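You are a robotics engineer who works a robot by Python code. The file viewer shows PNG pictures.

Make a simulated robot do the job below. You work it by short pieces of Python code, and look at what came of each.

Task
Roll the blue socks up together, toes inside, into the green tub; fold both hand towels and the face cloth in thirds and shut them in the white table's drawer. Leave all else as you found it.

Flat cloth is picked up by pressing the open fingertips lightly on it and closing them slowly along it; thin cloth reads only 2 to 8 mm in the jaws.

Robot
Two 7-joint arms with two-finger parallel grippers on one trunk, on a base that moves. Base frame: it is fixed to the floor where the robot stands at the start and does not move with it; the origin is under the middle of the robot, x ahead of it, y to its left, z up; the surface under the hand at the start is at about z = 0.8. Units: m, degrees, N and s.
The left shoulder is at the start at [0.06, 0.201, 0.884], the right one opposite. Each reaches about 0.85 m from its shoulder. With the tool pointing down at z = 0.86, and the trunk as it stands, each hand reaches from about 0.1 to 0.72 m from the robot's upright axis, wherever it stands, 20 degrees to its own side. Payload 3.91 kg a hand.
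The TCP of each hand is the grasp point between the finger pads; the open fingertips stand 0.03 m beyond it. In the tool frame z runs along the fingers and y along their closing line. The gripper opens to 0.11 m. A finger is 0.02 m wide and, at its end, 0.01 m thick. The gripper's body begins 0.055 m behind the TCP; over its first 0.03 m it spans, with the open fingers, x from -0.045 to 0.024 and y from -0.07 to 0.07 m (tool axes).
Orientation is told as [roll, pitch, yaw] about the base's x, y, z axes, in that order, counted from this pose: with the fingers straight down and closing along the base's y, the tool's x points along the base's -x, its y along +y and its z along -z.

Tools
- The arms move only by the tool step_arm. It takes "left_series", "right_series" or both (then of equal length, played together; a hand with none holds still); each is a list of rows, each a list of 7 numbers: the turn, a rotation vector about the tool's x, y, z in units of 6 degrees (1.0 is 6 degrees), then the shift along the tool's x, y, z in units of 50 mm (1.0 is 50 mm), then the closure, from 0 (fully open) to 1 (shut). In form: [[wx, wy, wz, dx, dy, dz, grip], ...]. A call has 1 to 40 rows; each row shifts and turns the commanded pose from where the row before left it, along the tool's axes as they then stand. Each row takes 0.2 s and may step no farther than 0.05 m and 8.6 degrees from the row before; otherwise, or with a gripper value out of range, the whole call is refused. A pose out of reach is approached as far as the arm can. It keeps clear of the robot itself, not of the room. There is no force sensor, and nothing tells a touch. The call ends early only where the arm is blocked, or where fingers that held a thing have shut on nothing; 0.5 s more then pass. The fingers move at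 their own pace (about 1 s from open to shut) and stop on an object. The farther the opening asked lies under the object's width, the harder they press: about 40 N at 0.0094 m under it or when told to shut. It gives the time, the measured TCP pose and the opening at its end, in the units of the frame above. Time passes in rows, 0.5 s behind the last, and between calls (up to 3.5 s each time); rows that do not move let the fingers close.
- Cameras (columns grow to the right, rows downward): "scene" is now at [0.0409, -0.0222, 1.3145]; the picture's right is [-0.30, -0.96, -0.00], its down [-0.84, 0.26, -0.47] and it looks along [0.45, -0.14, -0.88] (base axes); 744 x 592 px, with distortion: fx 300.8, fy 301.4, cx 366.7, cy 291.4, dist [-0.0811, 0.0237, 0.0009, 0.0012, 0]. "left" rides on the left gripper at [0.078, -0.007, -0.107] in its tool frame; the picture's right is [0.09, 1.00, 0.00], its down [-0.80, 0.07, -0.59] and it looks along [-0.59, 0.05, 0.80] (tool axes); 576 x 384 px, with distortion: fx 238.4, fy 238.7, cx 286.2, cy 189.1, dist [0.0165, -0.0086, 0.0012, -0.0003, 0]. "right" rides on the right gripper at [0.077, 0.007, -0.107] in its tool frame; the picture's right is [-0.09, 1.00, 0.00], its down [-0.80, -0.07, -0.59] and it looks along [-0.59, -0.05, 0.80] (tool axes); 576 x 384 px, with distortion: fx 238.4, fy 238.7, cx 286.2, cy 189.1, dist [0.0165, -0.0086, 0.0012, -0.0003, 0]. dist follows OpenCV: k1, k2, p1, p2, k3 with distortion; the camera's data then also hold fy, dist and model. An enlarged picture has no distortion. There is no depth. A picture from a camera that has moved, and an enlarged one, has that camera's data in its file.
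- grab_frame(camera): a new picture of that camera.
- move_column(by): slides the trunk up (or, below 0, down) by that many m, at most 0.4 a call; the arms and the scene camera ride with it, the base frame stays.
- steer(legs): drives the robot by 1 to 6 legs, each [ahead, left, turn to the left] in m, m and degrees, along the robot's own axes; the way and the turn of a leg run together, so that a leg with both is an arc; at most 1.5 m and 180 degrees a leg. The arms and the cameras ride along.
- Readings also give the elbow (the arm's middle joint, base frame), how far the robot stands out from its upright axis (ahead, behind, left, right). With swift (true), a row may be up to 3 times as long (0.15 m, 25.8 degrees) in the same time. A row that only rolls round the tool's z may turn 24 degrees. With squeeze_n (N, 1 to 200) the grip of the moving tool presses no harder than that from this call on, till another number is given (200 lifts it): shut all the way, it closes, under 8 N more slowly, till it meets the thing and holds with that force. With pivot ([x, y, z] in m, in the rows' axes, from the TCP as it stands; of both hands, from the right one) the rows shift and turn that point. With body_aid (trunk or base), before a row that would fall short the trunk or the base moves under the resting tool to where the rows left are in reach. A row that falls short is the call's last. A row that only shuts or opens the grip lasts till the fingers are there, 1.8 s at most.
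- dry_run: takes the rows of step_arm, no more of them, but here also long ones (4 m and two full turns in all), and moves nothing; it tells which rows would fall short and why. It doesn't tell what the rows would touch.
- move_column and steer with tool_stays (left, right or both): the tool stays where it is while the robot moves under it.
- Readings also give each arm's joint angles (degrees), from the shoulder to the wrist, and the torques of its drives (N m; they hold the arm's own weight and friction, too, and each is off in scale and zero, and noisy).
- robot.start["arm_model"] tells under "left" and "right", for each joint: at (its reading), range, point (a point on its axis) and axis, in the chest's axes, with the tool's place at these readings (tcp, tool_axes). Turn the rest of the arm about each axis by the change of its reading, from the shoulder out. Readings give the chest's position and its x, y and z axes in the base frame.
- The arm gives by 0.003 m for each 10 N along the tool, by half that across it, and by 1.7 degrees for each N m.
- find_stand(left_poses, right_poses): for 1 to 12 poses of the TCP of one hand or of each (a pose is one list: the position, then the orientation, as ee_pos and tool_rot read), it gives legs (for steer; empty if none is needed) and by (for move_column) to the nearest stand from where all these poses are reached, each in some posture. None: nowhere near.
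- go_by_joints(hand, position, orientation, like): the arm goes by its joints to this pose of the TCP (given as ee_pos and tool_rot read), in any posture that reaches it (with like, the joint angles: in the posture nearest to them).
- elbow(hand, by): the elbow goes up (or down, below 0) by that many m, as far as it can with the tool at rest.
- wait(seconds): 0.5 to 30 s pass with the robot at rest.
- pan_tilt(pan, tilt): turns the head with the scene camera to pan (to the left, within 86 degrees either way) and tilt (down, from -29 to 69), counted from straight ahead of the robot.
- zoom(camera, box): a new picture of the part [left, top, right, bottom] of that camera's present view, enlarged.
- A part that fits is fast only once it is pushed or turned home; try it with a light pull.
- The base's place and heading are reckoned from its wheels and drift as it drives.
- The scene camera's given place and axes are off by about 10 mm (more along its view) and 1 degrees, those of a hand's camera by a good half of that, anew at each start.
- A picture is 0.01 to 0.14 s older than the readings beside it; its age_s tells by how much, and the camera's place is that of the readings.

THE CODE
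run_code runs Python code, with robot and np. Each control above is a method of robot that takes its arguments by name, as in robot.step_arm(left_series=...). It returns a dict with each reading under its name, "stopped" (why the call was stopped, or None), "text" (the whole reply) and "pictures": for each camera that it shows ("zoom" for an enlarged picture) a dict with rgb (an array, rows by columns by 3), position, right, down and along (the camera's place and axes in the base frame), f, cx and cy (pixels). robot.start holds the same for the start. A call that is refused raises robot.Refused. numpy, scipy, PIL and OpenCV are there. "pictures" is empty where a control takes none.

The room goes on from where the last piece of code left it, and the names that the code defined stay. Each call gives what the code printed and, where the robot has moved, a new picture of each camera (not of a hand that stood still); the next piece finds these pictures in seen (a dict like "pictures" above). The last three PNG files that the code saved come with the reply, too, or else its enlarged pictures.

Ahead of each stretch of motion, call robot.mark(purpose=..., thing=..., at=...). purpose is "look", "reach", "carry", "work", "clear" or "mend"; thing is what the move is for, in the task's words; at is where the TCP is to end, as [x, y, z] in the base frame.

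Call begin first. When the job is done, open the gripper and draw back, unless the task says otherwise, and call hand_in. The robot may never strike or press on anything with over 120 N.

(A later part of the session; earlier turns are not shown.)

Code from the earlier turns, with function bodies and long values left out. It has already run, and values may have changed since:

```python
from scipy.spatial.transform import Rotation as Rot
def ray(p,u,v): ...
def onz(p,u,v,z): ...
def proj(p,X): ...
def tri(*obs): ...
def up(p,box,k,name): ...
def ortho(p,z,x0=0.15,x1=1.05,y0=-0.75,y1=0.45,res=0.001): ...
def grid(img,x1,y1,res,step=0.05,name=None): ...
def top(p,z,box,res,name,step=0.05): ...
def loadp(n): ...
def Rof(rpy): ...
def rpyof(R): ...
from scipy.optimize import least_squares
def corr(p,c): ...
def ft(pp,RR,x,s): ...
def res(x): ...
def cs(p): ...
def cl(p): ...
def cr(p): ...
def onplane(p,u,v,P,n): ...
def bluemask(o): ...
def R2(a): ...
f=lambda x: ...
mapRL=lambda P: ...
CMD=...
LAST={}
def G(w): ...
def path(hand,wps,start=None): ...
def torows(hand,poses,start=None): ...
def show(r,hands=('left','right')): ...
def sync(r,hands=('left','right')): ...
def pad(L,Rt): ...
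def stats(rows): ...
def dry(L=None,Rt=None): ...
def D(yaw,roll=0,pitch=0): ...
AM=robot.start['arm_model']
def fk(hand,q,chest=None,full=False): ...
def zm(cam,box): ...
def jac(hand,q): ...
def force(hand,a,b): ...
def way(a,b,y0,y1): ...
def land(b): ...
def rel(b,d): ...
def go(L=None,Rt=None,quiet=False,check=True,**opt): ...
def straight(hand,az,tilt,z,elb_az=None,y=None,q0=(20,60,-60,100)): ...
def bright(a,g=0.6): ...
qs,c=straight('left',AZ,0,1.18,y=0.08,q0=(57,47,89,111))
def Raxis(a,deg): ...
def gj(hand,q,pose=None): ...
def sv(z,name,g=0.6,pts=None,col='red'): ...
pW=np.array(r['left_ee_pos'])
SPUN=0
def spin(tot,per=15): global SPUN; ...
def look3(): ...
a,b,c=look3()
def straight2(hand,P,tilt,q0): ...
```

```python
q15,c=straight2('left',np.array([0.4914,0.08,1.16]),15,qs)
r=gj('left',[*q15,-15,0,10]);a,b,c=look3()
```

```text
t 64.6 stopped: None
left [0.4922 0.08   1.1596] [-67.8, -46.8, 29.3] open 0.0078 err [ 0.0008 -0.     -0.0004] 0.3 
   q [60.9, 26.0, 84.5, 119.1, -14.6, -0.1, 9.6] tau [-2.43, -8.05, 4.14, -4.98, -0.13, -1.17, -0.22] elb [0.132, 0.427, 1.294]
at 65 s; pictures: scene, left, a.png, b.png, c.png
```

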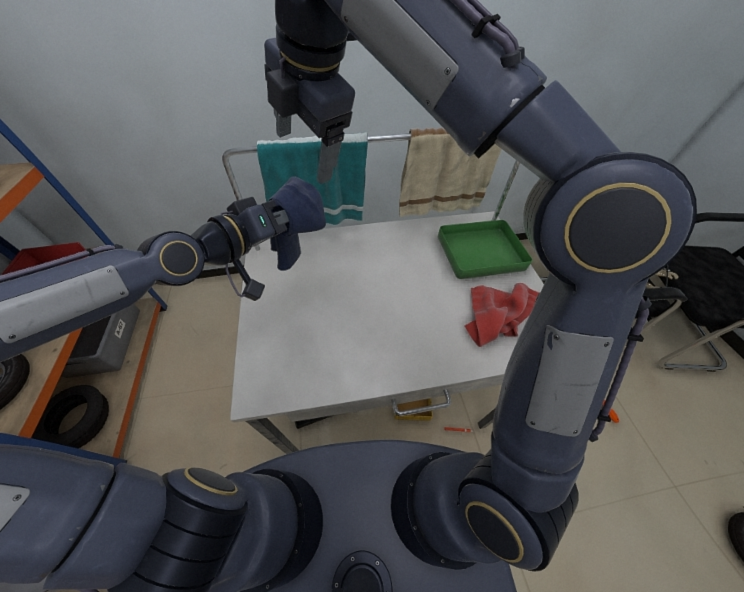

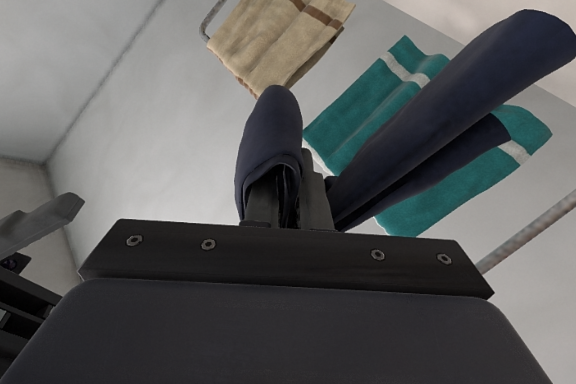

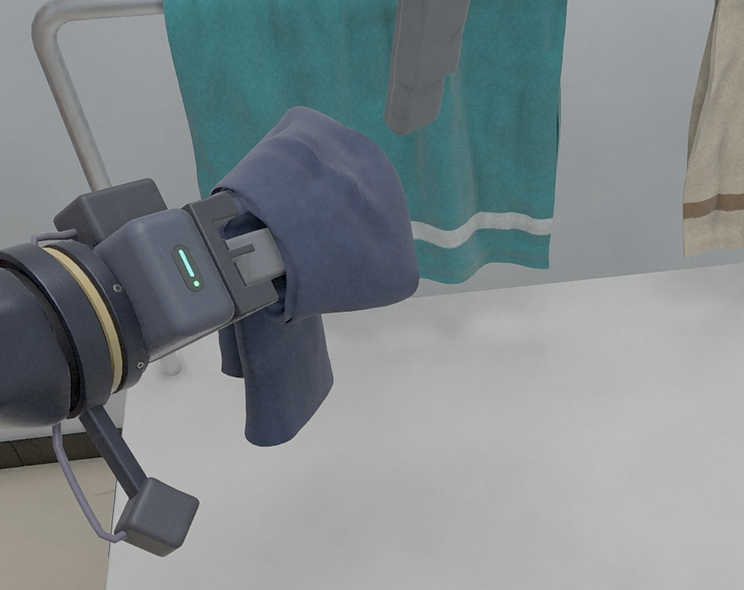

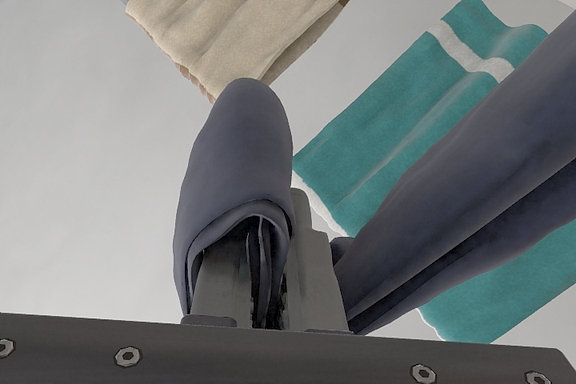

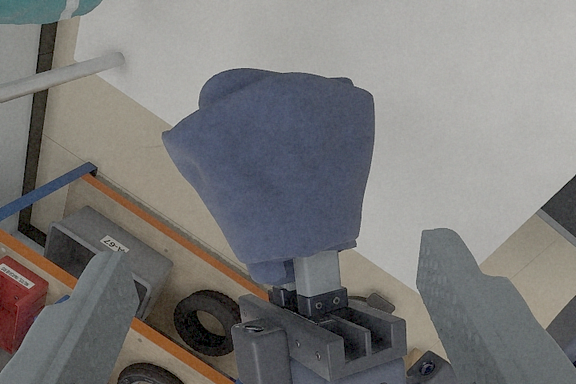

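```python
pl_=np.array(r['left_ee_pos']);Rl_=Rof(r['left_tool_rot']);Lp=cl(seen['left'])
for nm,o in(('cuff near',((a,262,444),(Lp,545,18))),('cuff far',((a,232,374),(Lp,505,120)))):
    X,e=tri(*o);print(nm,X,e,'axial',(X-pl_)@Rl_[:,2],'drop',X[2]-pl_[2])
for nm,o in(('A',((a,300,108),(c,163,134))),('B',((a,415,290),(c,372,92))),('inner',((a,287,320),(c,355,246)))):
    X,e=tri(*o);print(nm,e,Rl_.T@(X-pl_))
z=zm('left',[280,0,576,260]);sv(z,'a.png',0.5)
z=zm('scene',[235,165,359,280]);sv(z,'b.png',0.5)
```

```text
cuff near [0.4645 0.1127 1.0525] [0.0005, 0.0005] axial -0.013501934768052738 drop -0.10708281182602541
cuff far [0.5117 0.1308 1.0602] [0.0008, 0.0008] axial 0.005111152908984765 drop -0.09942317838990022
A [0.0012, 0.0012] [-0.0634  0.0082  0.048 ]
B [0.0013, 0.0013] [ 0.0414 -0.0109  0.0548]
inner [0.0007, 0.0007] [ 0.0301 -0.005  -0.0222]
at 69 s; pictures: a.png, b.png
```

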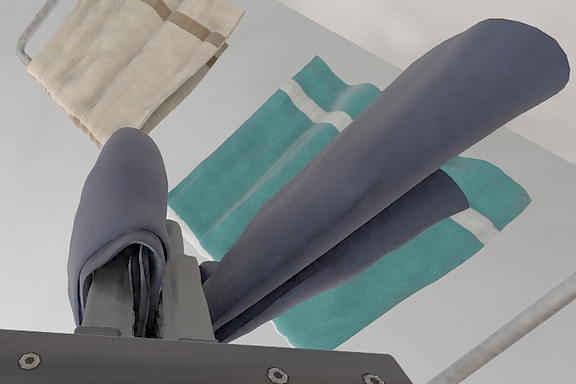

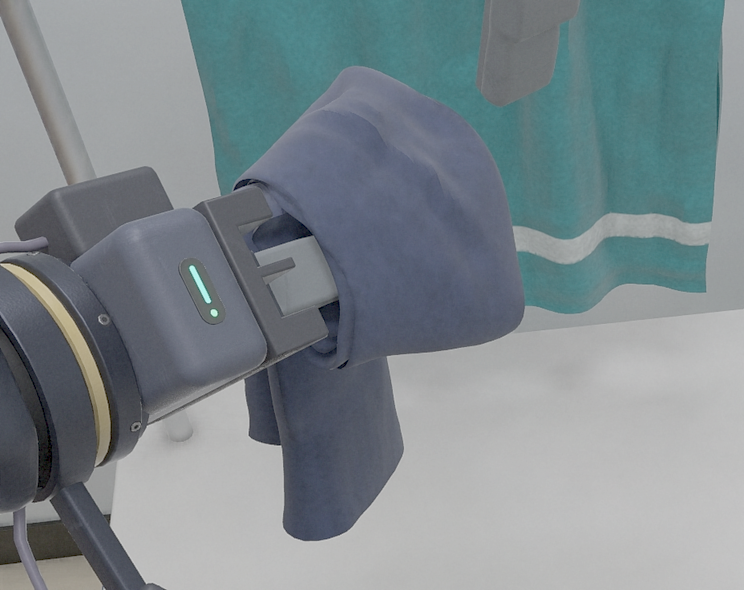

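```python
def TR(az,el,xdown=True):
    """tool z toward azimuth az, elevation el; closing line level; tool x (camera side) below if xdown"""
    z=np.array([np.cos(np.radians(az))*np.cos(np.radians(el)),np.sin(np.radians(az))*np.cos(np.radians(el)),np.sin(np.radians(el))])
    y=np.array([-np.sin(np.radians(az)),np.cos(np.radians(az)),0])*(1 if xdown else -1)
    return np.stack([np.cross(y,z),y,z],1)
Rc=TR(105,12);print(Rc)
pc=np.array([0.492,0.108,1.072]);ppre=pc-Rc[:,2]*0.13
Rt=path('right',[(6,[0.53,-0.08,1.25],TR(118,-60),0.1),(6,[0.54,-0.085,1.13],TR(110,-22),0),(6,ppre,Rc,0)])
r=dry(None,Rt+path('right',[(6,pc,Rc,0)],start=Rt[-1]))
```

```text
[[-0.0538 -0.9659 -0.2532]
 [ 0.2008 -0.2588  0.9448]
 [-0.9781  0.      0.2079]]
R (24, np.float64(0.0299), np.float64(6.47))
right hand would fall short: row 6 (row 6: joint 6 at its end (1 is at the shoulder); short by 0.014 m and 6.0 degrees; another posture of the arm reaches the last pose; with body_aid the robot looks for a place from which the rows are in reach)
at 72 s; pictures: scene
```

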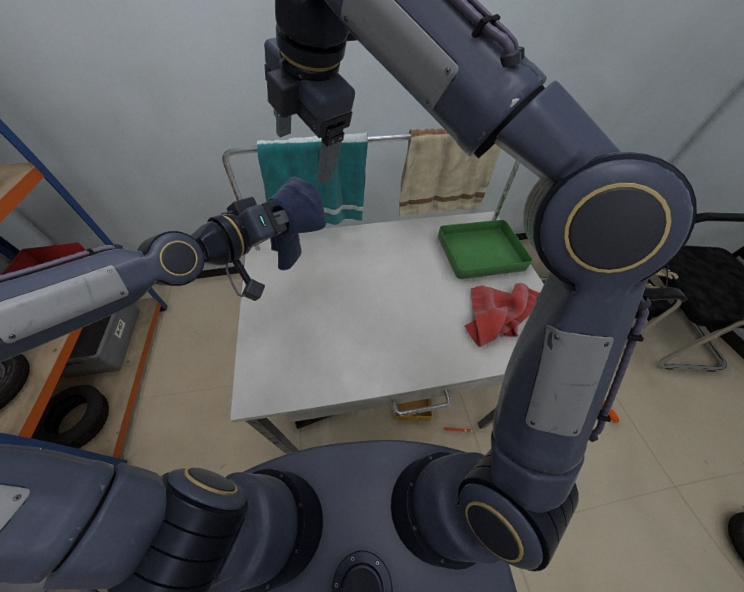

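```python
def ik(hand,p,R,q0,chest=None,w=0.002):
    rg=np.array(AM[hand]['range']);q0=np.clip(np.array(q0,float),rg[:,0]+.01,rg[:,1]-.01)
    def f(q):
        pp,RR=fk(hand,q,chest);return np.r_[(pp-p)*100,Rot.from_matrix(RR@R.T).as_rotvec()*20,(q-q0)*w]
    s=least_squares(f,q0,bounds=(rg[:,0],rg[:,1]));return s.x,np.linalg.norm(s.fun[:6])
def trace(hand,poses,every=3,q=None,chest=None):
    q=LAST[hand+'_joint angles'] if q is None else q
    for i,(p,R,g) in enumerate(poses):
        q,e=ik(hand,p,R,q,chest)
        if i%every==every-1 or e>0.1: print(i+1,p.round(3),q.round(0),round(e,2),fk(hand,q,chest,full=True)[2][3].round(2))
    return q
def dr(L=None,Rt=None):
    L,Rt=pad(L,Rt);kw={}
    if L: kw['left_series']=torows('left',L);print('L',stats(kw['left_series']),end=' ')
    if Rt: kw['right_series']=torows('right',Rt);print('R',stats(kw['right_series']),end=' ')
    t=robot.dry_run(**kw)['text'];print(t);return 'every row' in t
for az in(100,90):
    Rc=TR(az,12);ppre=pc-Rc[:,2]*0.13
    Rt=path('right',[(6,[0.47,-0.06,1.25],TR(az+5,-65),0.1),(6,[0.49,-0.075,1.13],TR(az-5,-25),0),(6,ppre,Rc,0)])
    full=Rt+path('right',[(6,pc,Rc,0)],start=Rt[-1])
    trace('right',full);dr(None,full)
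```

```text
3 [ 0.473 -0.026  1.281] [-17.  31.  30.  49. -21. 101. -77.] 0.0 [ 0.23 -0.25  1.34]
6 [ 0.47 -0.06  1.25] [ -7.  30.  30.  54.  -8. 102. -71.] 0.0 [ 0.23 -0.28  1.34]
9 [ 0.477 -0.071  1.194] [ 10.  27.  33.  73.  11.  83. -81.] 0.0 [ 0.21 -0.33  1.33]
12 [ 0.49  -0.075  1.13 ] [ 25.  32.  37.  85.  28.  69. -97.] 0.0 [ 0.22 -0.37  1.3 ]
15 [ 0.502 -0.058  1.083] [  31.   47.   41.   86.   37.   68. -111.] 0.0 [ 0.27 -0.4   1.23]
18 [ 0.514 -0.017  1.045] [  30.   66.   45.   82.   43.   70. -122.] 0.0 [ 0.33 -0.39  1.13]
21 [0.503 0.045 1.058] [  24.   67.   47.   85.   46.   62. -124.] 0.0 [ 0.34 -0.37  1.13]
24 [0.492 0.108 1.072] [  18.   69.   49.   85.   49.   54. -125.] 0.0 [ 0.36 -0.33  1.13]
R (24, np.float64(0.0236), np.float64(6.86)) every row is in reach
3 [ 0.473 -0.026  1.281] [-18.  30.  30.  51. -20.  99. -72.] 0.0 [ 0.22 -0.25  1.35]
6 [ 0.47 -0.06  1.25] [ -7.  27.  28.  58.  -7.  97. -63.] 0.0 [ 0.21 -0.28  1.34]
9 [ 0.48  -0.071  1.194] [ 10.  22.  30.  78.  13.  74. -76.] 0.0 [ 0.19 -0.33  1.34]
12 [ 0.49  -0.075  1.13 ] [ 26.  27.  35.  93.  34.  59. -97.] 0.0 [ 0.2  -0.37  1.32]
15 [ 0.491 -0.058  1.083] [  34.   41.   42.   97.   46.   57. -118.] 0.0 [ 0.24 -0.41  1.25]
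18 [ 0.492 -0.019  1.045] [  36.   61.   46.   96.   52.   58. -134.] 0.0 [ 0.3  -0.42  1.15]
21 [0.492 0.044 1.058] [  29.   64.   49.   96.   56.   50. -136.] 0.0 [ 0.33 -0.39  1.14]
24 [0.492 0.108 1.072] [  21.   68.   51.   94.   60.   43. -139.] 0.0 [ 0.35 -0.35  1.14]
R (24, np.float64(0.0237), np.float64(6.95)) every row is in reach
at 74 s; pictures: scene
```

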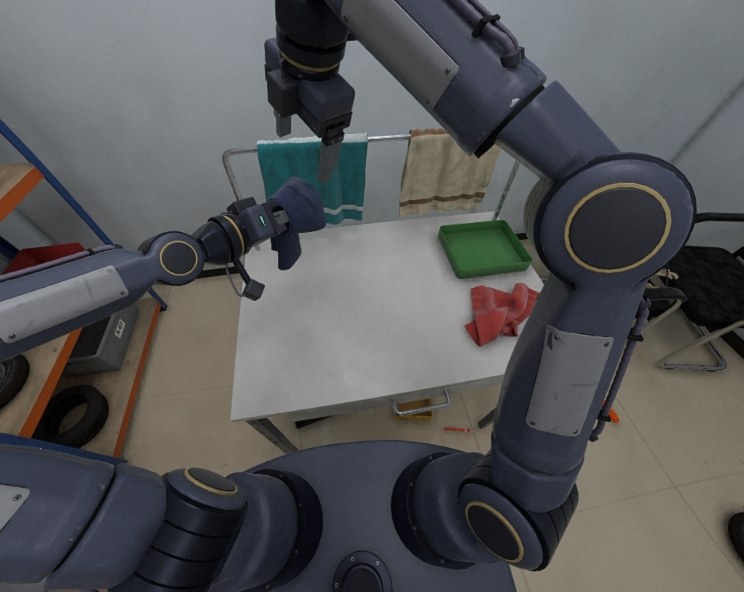

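```python
Rc=TR(110,12);ppre=pc-Rc[:,2]*0.12
Rt=path('right',[(6,[0.47,-0.06,1.25],TR(105,-65),0.1),(6,[0.50,-0.075,1.13],TR(100,-25),0),(6,ppre,Rc,0)])
robot.mark(purpose='reach',thing='cuffs of the blue socks',at=pc.tolist())
r=go(None,Rt)
a=zm('scene',[215,150,415,310]);c=zm('right',[130,0,460,260]);b=zm('left',[200,0,576,260])
sv(a,'a.png');sv(c,'c.png',pts=[pc+Rc[:,2]*k*0.02 for k in range(-2,3)]);sv(b,'b.png',pts=[pc+Rc[:,2]*k*0.02 for k in range(-2,3)])
```

```text
t 78.1 stopped: None
right [ 0.5303 -0.0023  1.0464] [-179.4, -78.2, -70.5] open 0.1081 err [-0.0018 -0.     -0.0007] 0.3 
   q [22.8, 71.2, 44.4, 67.9, 36.8, 81.3, -113.1] tau [-6.6, -18.37, 6.03, -1.05, 1.1, 0.4, -0.02] elb [0.355, -0.355, 1.114]
at 78 s; pictures: scene, right, a.png, c.png, b.png
```

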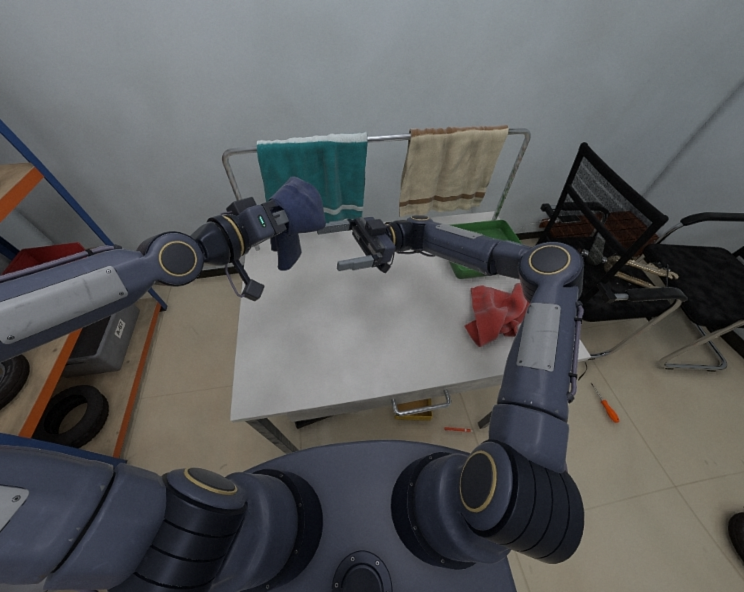

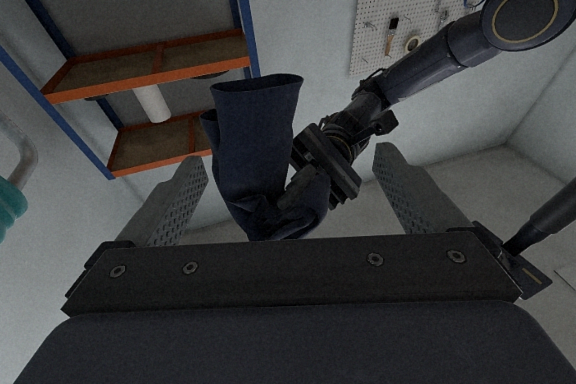

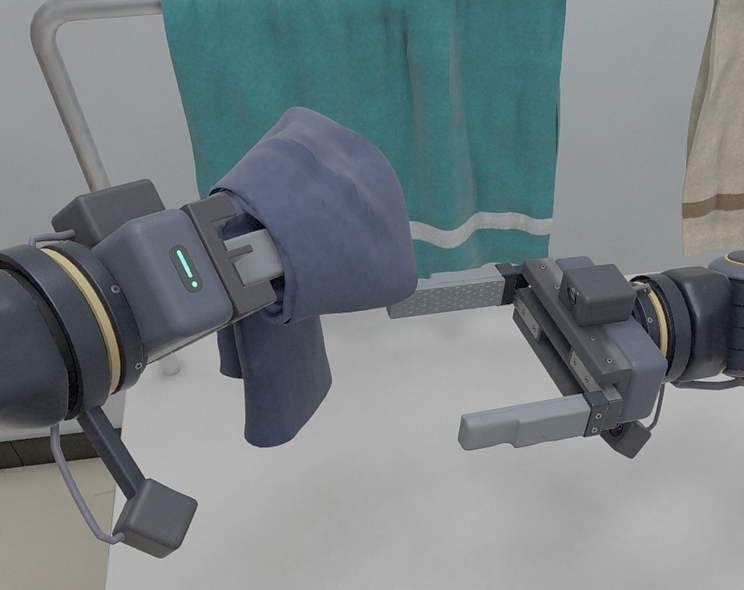

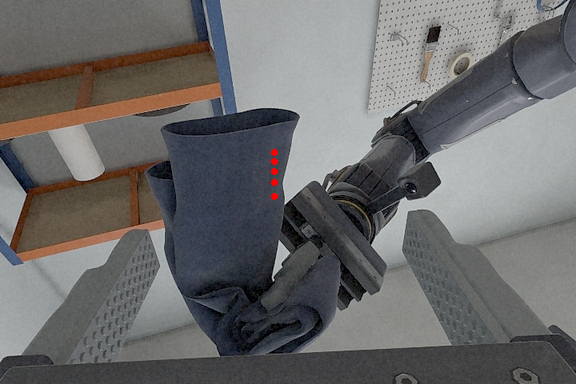

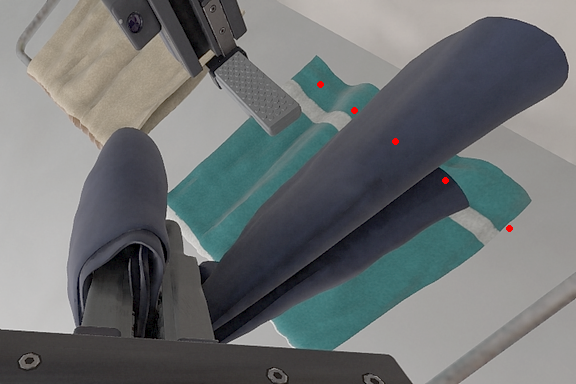

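```python
print('near inner',tri((c,298,117),(a,250,442),(b,562,60)))
print('near outer',tri((c,163,130),(a,331,385)))
print('far ?',tri((c,146,172),(a,228,374)),tri((b,466,205),(a,228,374)),tri((c,146,172),(b,450,170)))
z=zm('right',[185,60,345,250]);sv(z,'a.png',0.5)
```

```text
near inner (array([0.4703, 0.1214, 1.0485]), [0.0011, 0.0015, 0.0015])
near outer (array([0.5482, 0.0835, 1.0175]), [0.0043, 0.0043])
far ? (array([0.5534, 0.1339, 1.0479]), [0.0208, 0.0208]) (array([0.5088, 0.1342, 1.0656]), [0.0028, 0.0028]) (array([0.5623, 0.1202, 1.0452]), [0.0119, 0.0119])
at 78 s; pictures: a.png
```

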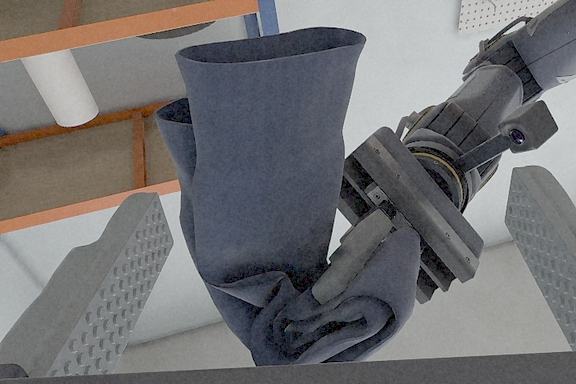

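```python
Rc=TR(125,15);pc=np.array([0.519,0.113,1.070])
Rt=path('right',[(4,pc-Rc[:,2]*0.085,TR(121,14),0),(5,pc,Rc,0)])
trace('right',Rt)
robot.mark(purpose='reach',thing='cuffs of the blue socks',at=pc.tolist())
r=go(None,Rt)
a=zm('scene',[215,150,415,310]);c=zm('right',[130,0,460,260]);b=zm('left',[200,0,576,260])
sv(a,'a.png');sv(c,'c.png');sv(b,'b.png')
```

```text
3 [0.564 0.033 1.048] [  11.   81.   44.   44.   35.   95. -104.] 0.0 [ 0.39 -0.28  1.08]
6 [0.559 0.072 1.053] [   5.   85.   45.   37.   36.   98. -101.] 0.0 [ 0.4  -0.24  1.07]
9 [0.519 0.113 1.07 ] [   4.   82.   46.   49.   37.   90. -104.] 0.0 [ 0.39 -0.24  1.09]
t 80.6 stopped: None
right [0.5173 0.113  1.0688] [-179.7, -75.4, -55.5] open 0.1081 err [-0.0017  0.     -0.0012] 0.5 
   q [4.3, 81.5, 46.1, 50.1, 35.9, 89.2, -104.5] tau [-6.87, -19.45, 5.34, -1.4, 1.16, 0.37, -0.02] elb [0.393, -0.242, 1.092]
at 81 s; pictures: scene, right, a.png, c.png, b.png
```

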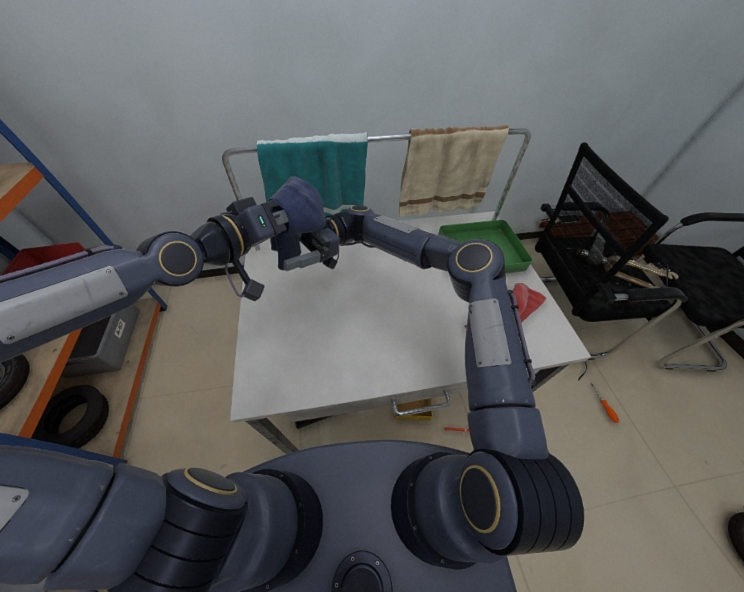

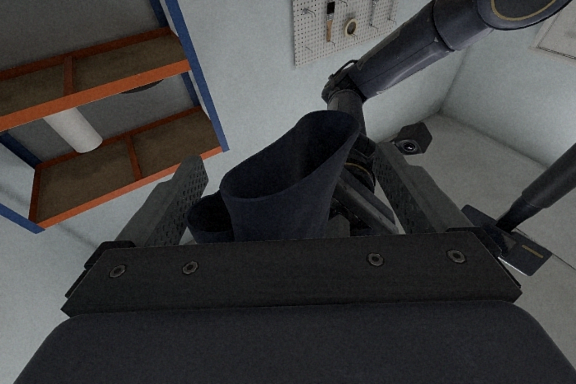

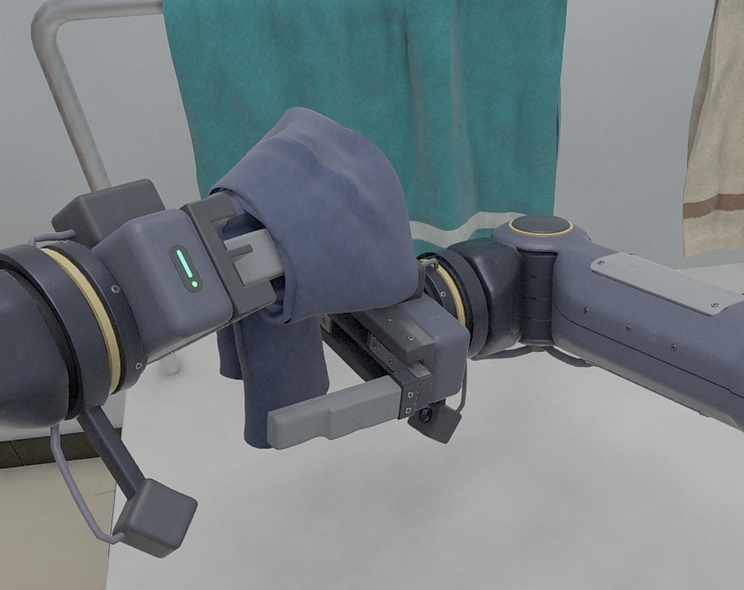

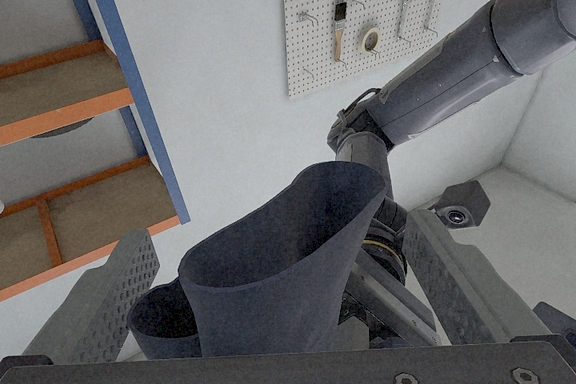

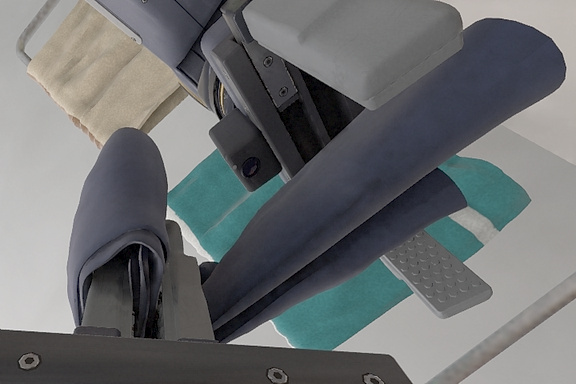

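```python
robot.mark(purpose='work',thing='blue socks (rolling them up)',at=pc.tolist())
r=go(None,path('right',[(2,pc+[0,0,0.005],Rc,0.4),(1,None,Rc,1.0),(1,None,Rc,1.0)]),squeeze_n=4)
before=dict(LAST)
sync(r,['left'])
r=spin(70,per=10);print(r['right_opening'],force('right',before,r))
a=zm('scene',[215,150,415,310]);c=zm('right',[130,0,460,260]);b=zm('left',[130,0,506,260])
sv(a,'a.png');sv(c,'c.png');sv(b,'b.png')
```

```text
t 87.1 stopped: None
right [0.5176 0.1133 1.0746] [-179.8, -75.3, -55.3] open 0.0179 err [-0.0014  0.0003 -0.0004] 0.3 
   q [4.1, 81.1, 46.4, 50.0, 36.1, 89.3, -103.8] tau [-6.91, -18.81, 5.04, -1.54, 1.05, 0.42, -0.03] elb [0.393, -0.242, 1.094]
t 89.6 stopped: None
left [0.4916 0.0802 1.1601] [60.2, -58.1, -108.3] open 0.0078 err [-0.0002 -0.0001  0.0003] 0.4 
   q [61.5, 26.1, 85.3, 119.2, -48.8, 0.5, -25.6] tau [-2.34, -9.03, 5.81, -5.59, -0.11, -1.72, -0.23] elb [0.131, 0.428, 1.294]
0.0053 [-0.  -0.3  1.9]
at 90 s; pictures: scene, right, left, a.png, c.png, b.png
```

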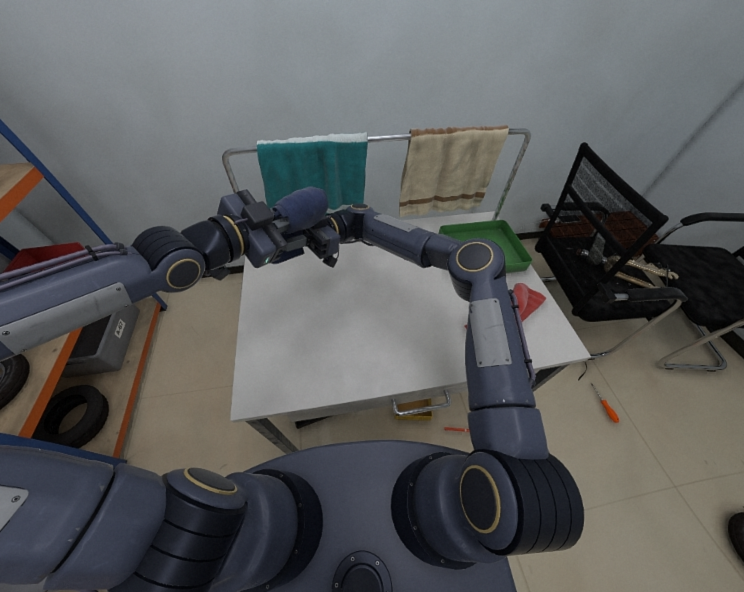

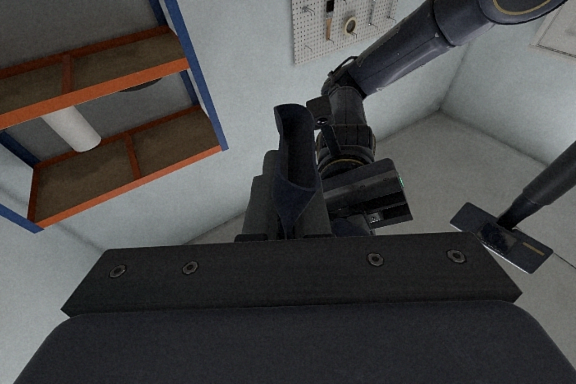

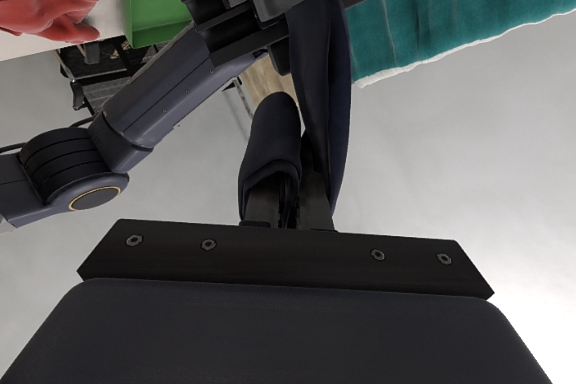

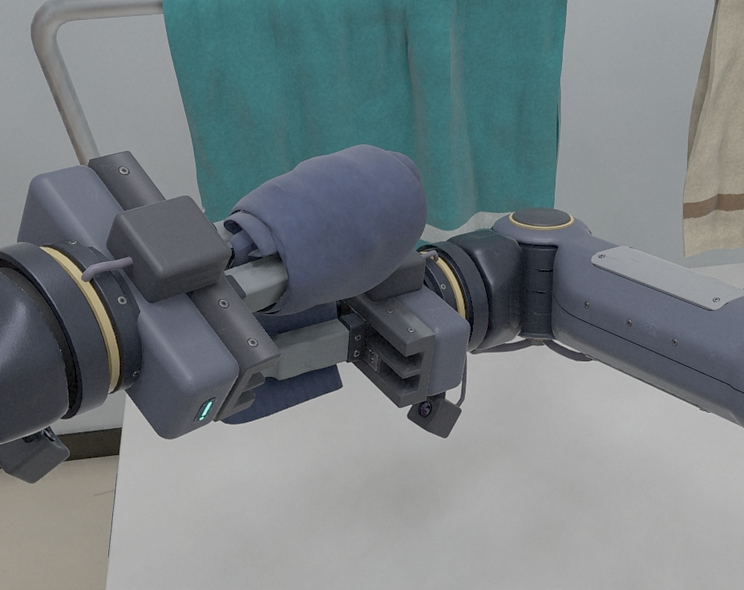

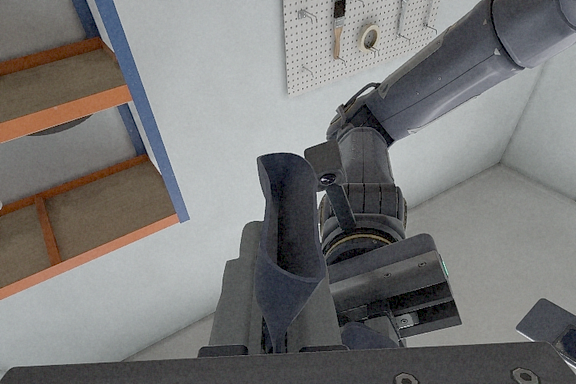

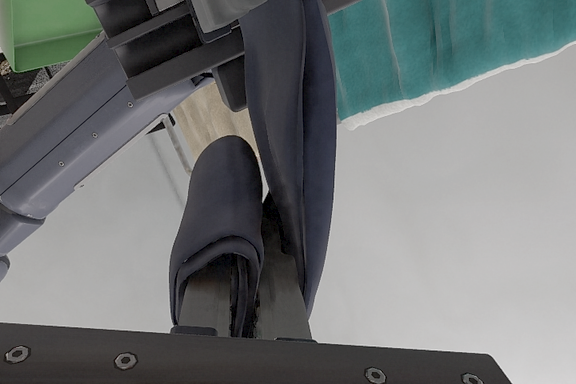

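```python
r=spin(70,per=10);print(r['right_opening'],force('right',before,r))
a=zm('scene',[215,150,415,310]);c=zm('right',[130,0,460,260]);b=zm('left',[130,0,506,260])
sv(a,'a.png');sv(c,'c.png');sv(b,'b.png')
```

```text
t 92.8 stopped: None
left [0.4906 0.0797 1.1591] [74.7, 8.3, -136.5] open 0.0078 err [-0.0012 -0.0006 -0.0007] 0.2 
   q [61.5, 26.1, 85.2, 119.4, -84.3, 0.2, -60.4] tau [-4.33, -8.56, 7.39, -7.52, -0.25, -2.56, -0.39] elb [0.131, 0.428, 1.294]
0.0053 [-0.1 -1.1  7.6]
at 93 s; pictures: scene, left, a.png, c.png, b.png
```

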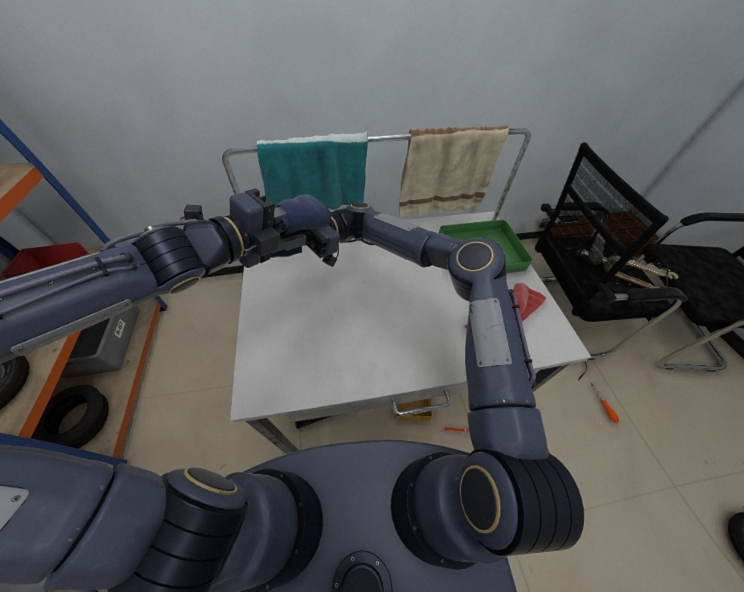

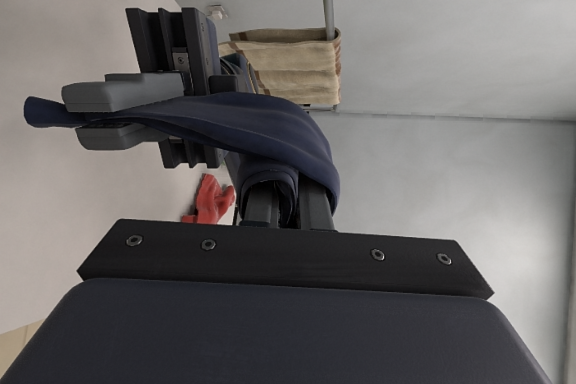

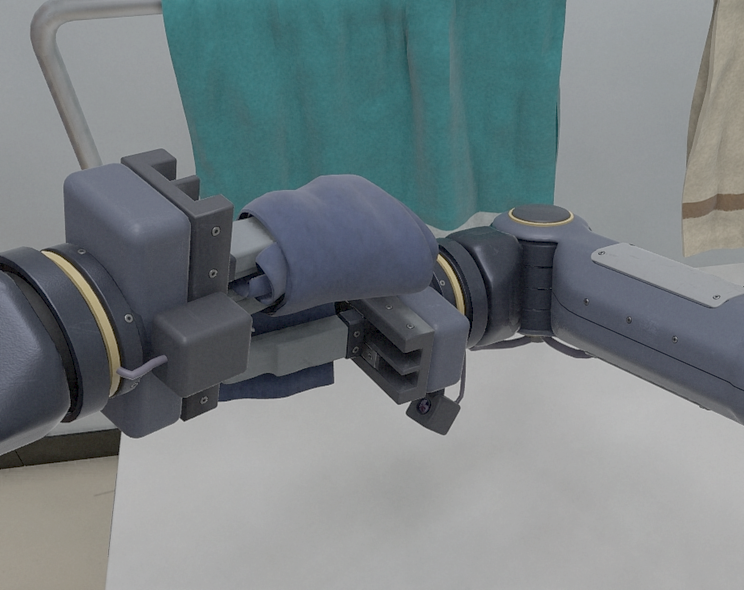

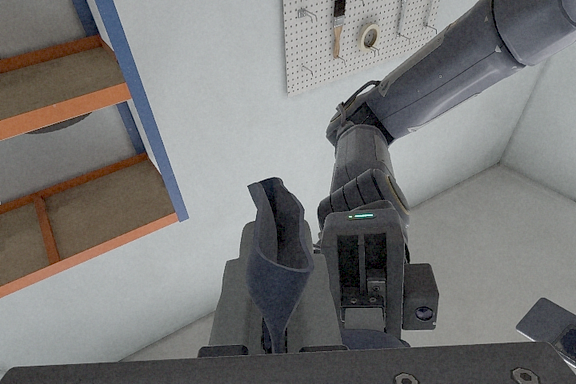

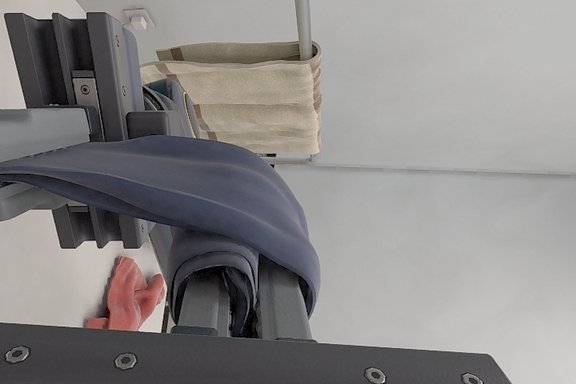

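```python
u=CMD['left'][1][:,2].copy();side=np.array([-u[1],u[0],0]);side/=np.linalg.norm(side);nup=np.cross(u,side);print(u,side,nup)
p0=CMD['right'][0].copy()
Rt=path('right',[(9,p0+nup*0.043+side*0.002,TR(128,15),1)])
Lr=[[0,0,10/6,0,0,0,1]]*9
print(robot.dry_run(left_series=Lr,right_series=torows('right',Rt))['text'])
r=robot.step_arm(left_series=Lr,right_series=torows('right',Rt));CMD['right']=list(Rt[-1]);CMD['left'][1]=CMD['left'][1]@Raxis([0,0,1],90);show(r)
print(force('right',before,r))
a=zm('scene',[215,150,415,310]);c=zm('right',[130,0,460,260]);b=zm('left',[130,0,506,260])
sv(a,'a.png');sv(c,'c.png');sv(b,'b.png')
```

```text
[ 0.6925 -0.6731 -0.2596] [0.697  0.7171 0.    ] [ 0.1862 -0.1809  0.9657]
every row is in reach
t 95.2 stopped: None
left [0.4918 0.0806 1.1601] [-28.4, 72.6, 106.0] open 0.0076 err [0.     0.0003 0.0003] 0.4 
   q [61.3, 25.4, 84.4, 119.1, -128.0, -1.0, -106.3] tau [-3.96, -9.33, 6.39, -6.4, -0.22, -0.86, -0.37] elb [0.13, 0.425, 1.298]
right [0.5263 0.1064 1.1174] [-178.1, -75.2, -54.1] open 0.0053 err [-0.0021 -0.0003  0.0009] 0.6 
   q [1.2, 79.7, 47.6, 43.1, 36.9, 94.6, -97.5] tau [-6.77, -17.14, 3.33, -1.26, 0.28, -0.3, -0.03] elb [0.392, -0.229, 1.109]
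[-1.5 -2.1  3.9]
at 95 s; pictures: scene, right, left, a.png, c.png, b.png
```

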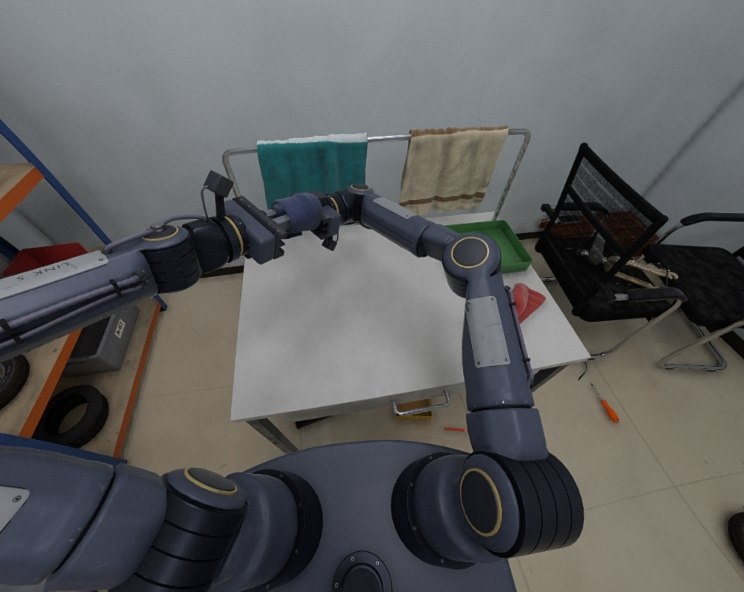

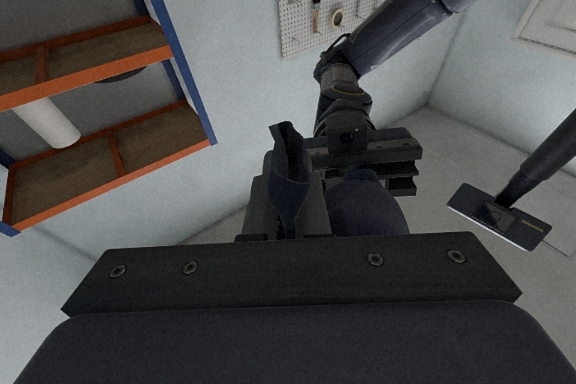

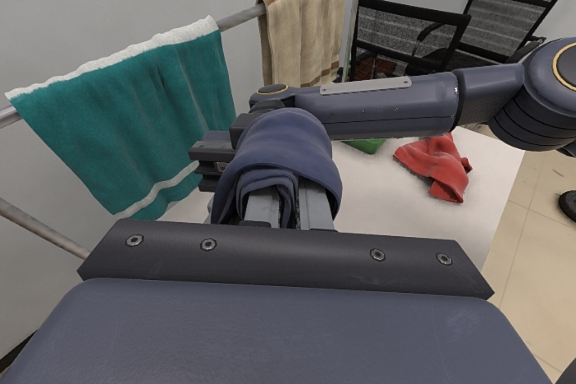

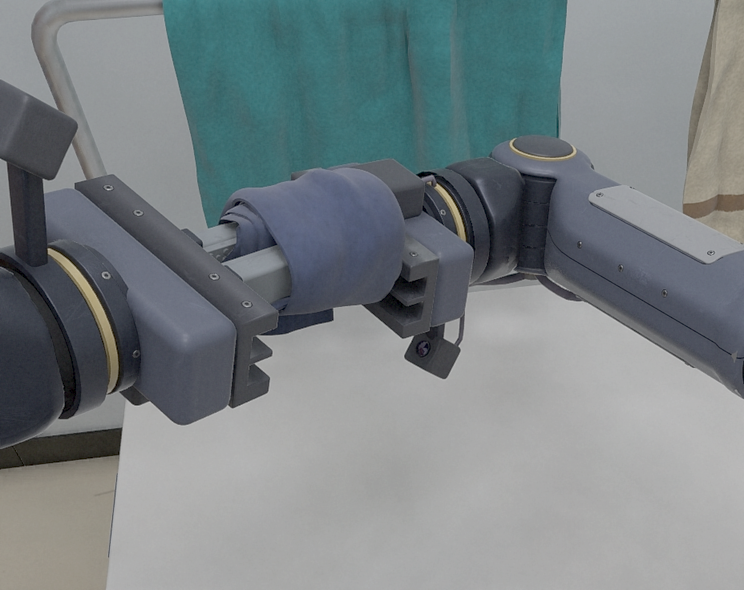

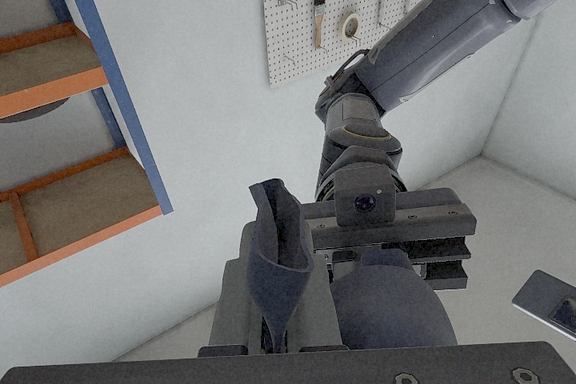

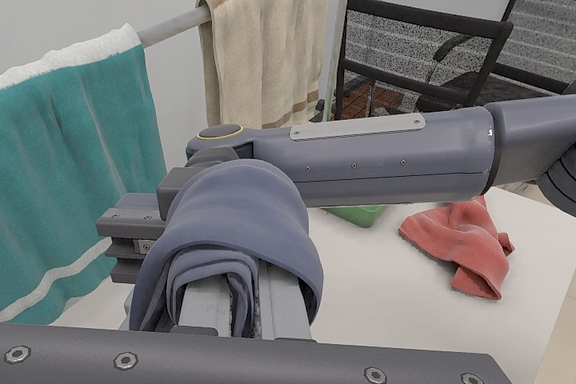

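```python
pW=CMD['left'][0].copy()
zt=Raxis(u,20)@(-nup);Rk=np.stack([u,np.cross(zt,u),zt],1);print(rpyof(Rk))
pk=pW+u*0.043;pkpre=pk-zt*0.075
p0=CMD['right'][0].copy()
R1=path('right',[(2,p0+side*0.006,None,G(0.022)),(3,p0+side*0.008-nup*0.018,TR(125,15),G(0.03))])
Lr=[[0,0,0,0,0,0,1]]*1+[[0,0,10/6,0,0,0,1]]*4
R2_=path('right',[(4,[0.555,0.02,1.06],TR(112,8),G(0.04)),(4,[0.545,-0.06,1.12],TR(105,-20),G(0.07)),(5,[0.52,-0.055,1.215],TR(108,-50),G(0.1)),(7,pkpre,Rk,0)],start=R1[-1])
full=R1+R2_+path('right',[(5,pk,Rk,0)],start=R2_[-1])
trace('right',full,2);dr(None,full)
```

```text
[-20.     -15.0469 135.8156]
2 [0.533 0.111 1.117] [ -1.  82.  48.  39.  37.  97. -96.] 0.0 [ 0.4  -0.21  1.1 ]
4 [0.532 0.114 1.108] [  1.  81.  47.  42.  37.  93. -98.] 0.0 [ 0.39 -0.22  1.1 ]
6 [0.54  0.09  1.081] [   6.   80.   46.   47.   36.   90. -102.] 0.0 [ 0.39 -0.25  1.1 ]
8 [0.553 0.042 1.062] [  13.   76.   44.   53.   35.   87. -105.] 0.0 [ 0.38 -0.3   1.11]
10 [ 0.554 -0.005  1.066] [  18.   67.   41.   60.   32.   84. -105.] 0.0 [ 0.36 -0.33  1.15]
12 [ 0.548 -0.052  1.101] [  19.   54.   38.   63.   27.   84. -100.] 0.0 [ 0.32 -0.35  1.21]
14 [ 0.54 -0.06  1.14] [ 15.  46.  35.  62.  20.  85. -93.] 0.0 [ 0.3  -0.34  1.26]
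16 [ 0.528 -0.058  1.189] [  7.  41.  32.  55.  13.  92. -85.] 0.0 [ 0.28 -0.31  1.29]
18 [ 0.52  -0.055  1.215] [ -2.  39.  29.  49.   4.  99. -80.] 0.0 [ 0.27 -0.28  1.3 ]
20 [ 0.518 -0.045  1.216] [ -4.  38.  29.  50.  -1.  96. -86.] 0.0 [ 0.27 -0.28  1.31]
22 [ 0.517 -0.024  1.216] [ -8.  37.  29.  52.  -7.  93. -91.] 0.0 [ 0.26 -0.27  1.32]
24 [0.517 0.004 1.217] [-13.  37.  29.  53. -13.  89. -94.] 0.0 [ 0.26 -0.25  1.32]
26 [0.518 0.026 1.203] [-15.  38.  29.  56. -16.  84. -95.] 0.0 [ 0.26 -0.24  1.32]
28 [0.52  0.039 1.176] [-15.  39.  28.  60. -16.  79. -95.] 0.0 [ 0.27 -0.24  1.32]
30 [0.522 0.051 1.149] [-15.  40.  28.  63. -17.  75. -94.] 0.0 [ 0.27 -0.24  1.32]
R (30, np.float64(0.0329), np.float64(7.21)) every row is in reach
at 95 s; pictures: scene
```

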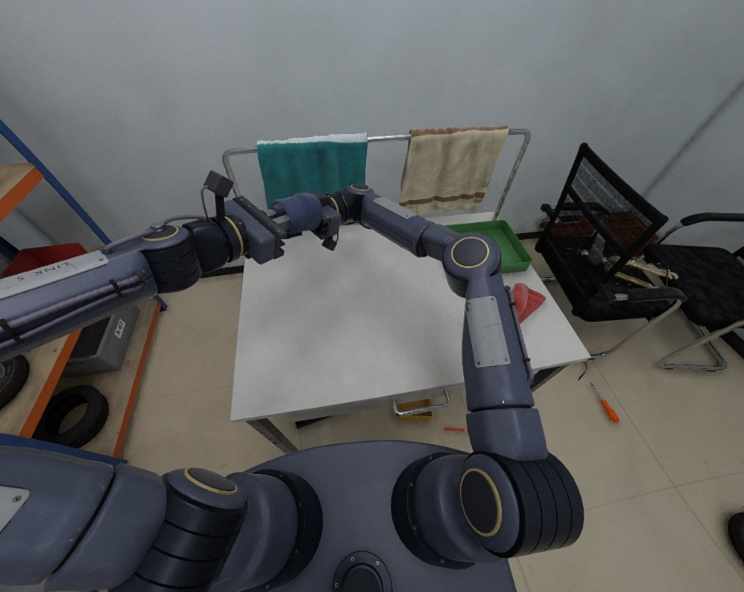

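```python
pkpre=pk-zt*0.088
R2_=path('right',[(4,[0.555,0.02,1.06],TR(112,8),G(0.04)),(4,[0.545,-0.06,1.12],TR(105,-20),G(0.07)),(5,[0.52,-0.055,1.222],TR(108,-50),G(0.1)),(7,pkpre,Rk,0)],start=R1[-1])
full=R1+R2_;rows=torows('right',full);Lr2=Lr+[[0,0,0,0,0,0,1]]*(len(rows)-len(Lr))
t=robot.dry_run(left_series=Lr2,right_series=rows)['text'];print(t);assert 'every row' in t
robot.mark(purpose='reach',thing='rolled blue socks',at=pk.tolist())
r=robot.step_arm(left_series=Lr2,right_series=rows,squeeze_n=200);CMD['right']=list(full[-1]);CMD['left'][1]=CMD['left'][1]@Raxis([0,0,1],40);show(r)
a=zm('scene',[215,150,415,310]);c=zm('right',[130,0,460,260]);b=zm('left',[130,0,506,260])
pts=[pW+u*k for k in(0.03,0.04,0.05,0.06,0.07)]
sv(a,'a.png',pts=pts);sv(c,'c.png',pts=pts);sv(b,'b.png',pts=pts)
```

```text
every row is in reach
t 100.7 stopped: None
left [0.4912 0.0801 1.1609] [-70.4, 39.6, 58.4] open 0.0078 err [-0.0006 -0.0002  0.0011] 0.2 
   q [61.4, 26.1, 85.0, 119.2, -148.0, -0.2, -126.8] tau [-2.1, -8.21, 4.27, -5.26, -0.11, 0.09, -0.21] elb [0.131, 0.428, 1.295]
right [0.5137 0.0152 1.228 ] [-19.9, -14.8, 135.7] open 0.1089 err [-0.0023  0.0004 -0.0005] 0.3 
   q [-15.4, 36.6, 29.5, 52.7, -16.1, 88.6, -95.3] tau [-4.5, -14.13, 2.96, -4.82, 0.45, -0.4, -0.04] elb [0.254, -0.244, 1.327]
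at 101 s; pictures: scene, right, left, a.png, c.png, b.png
```

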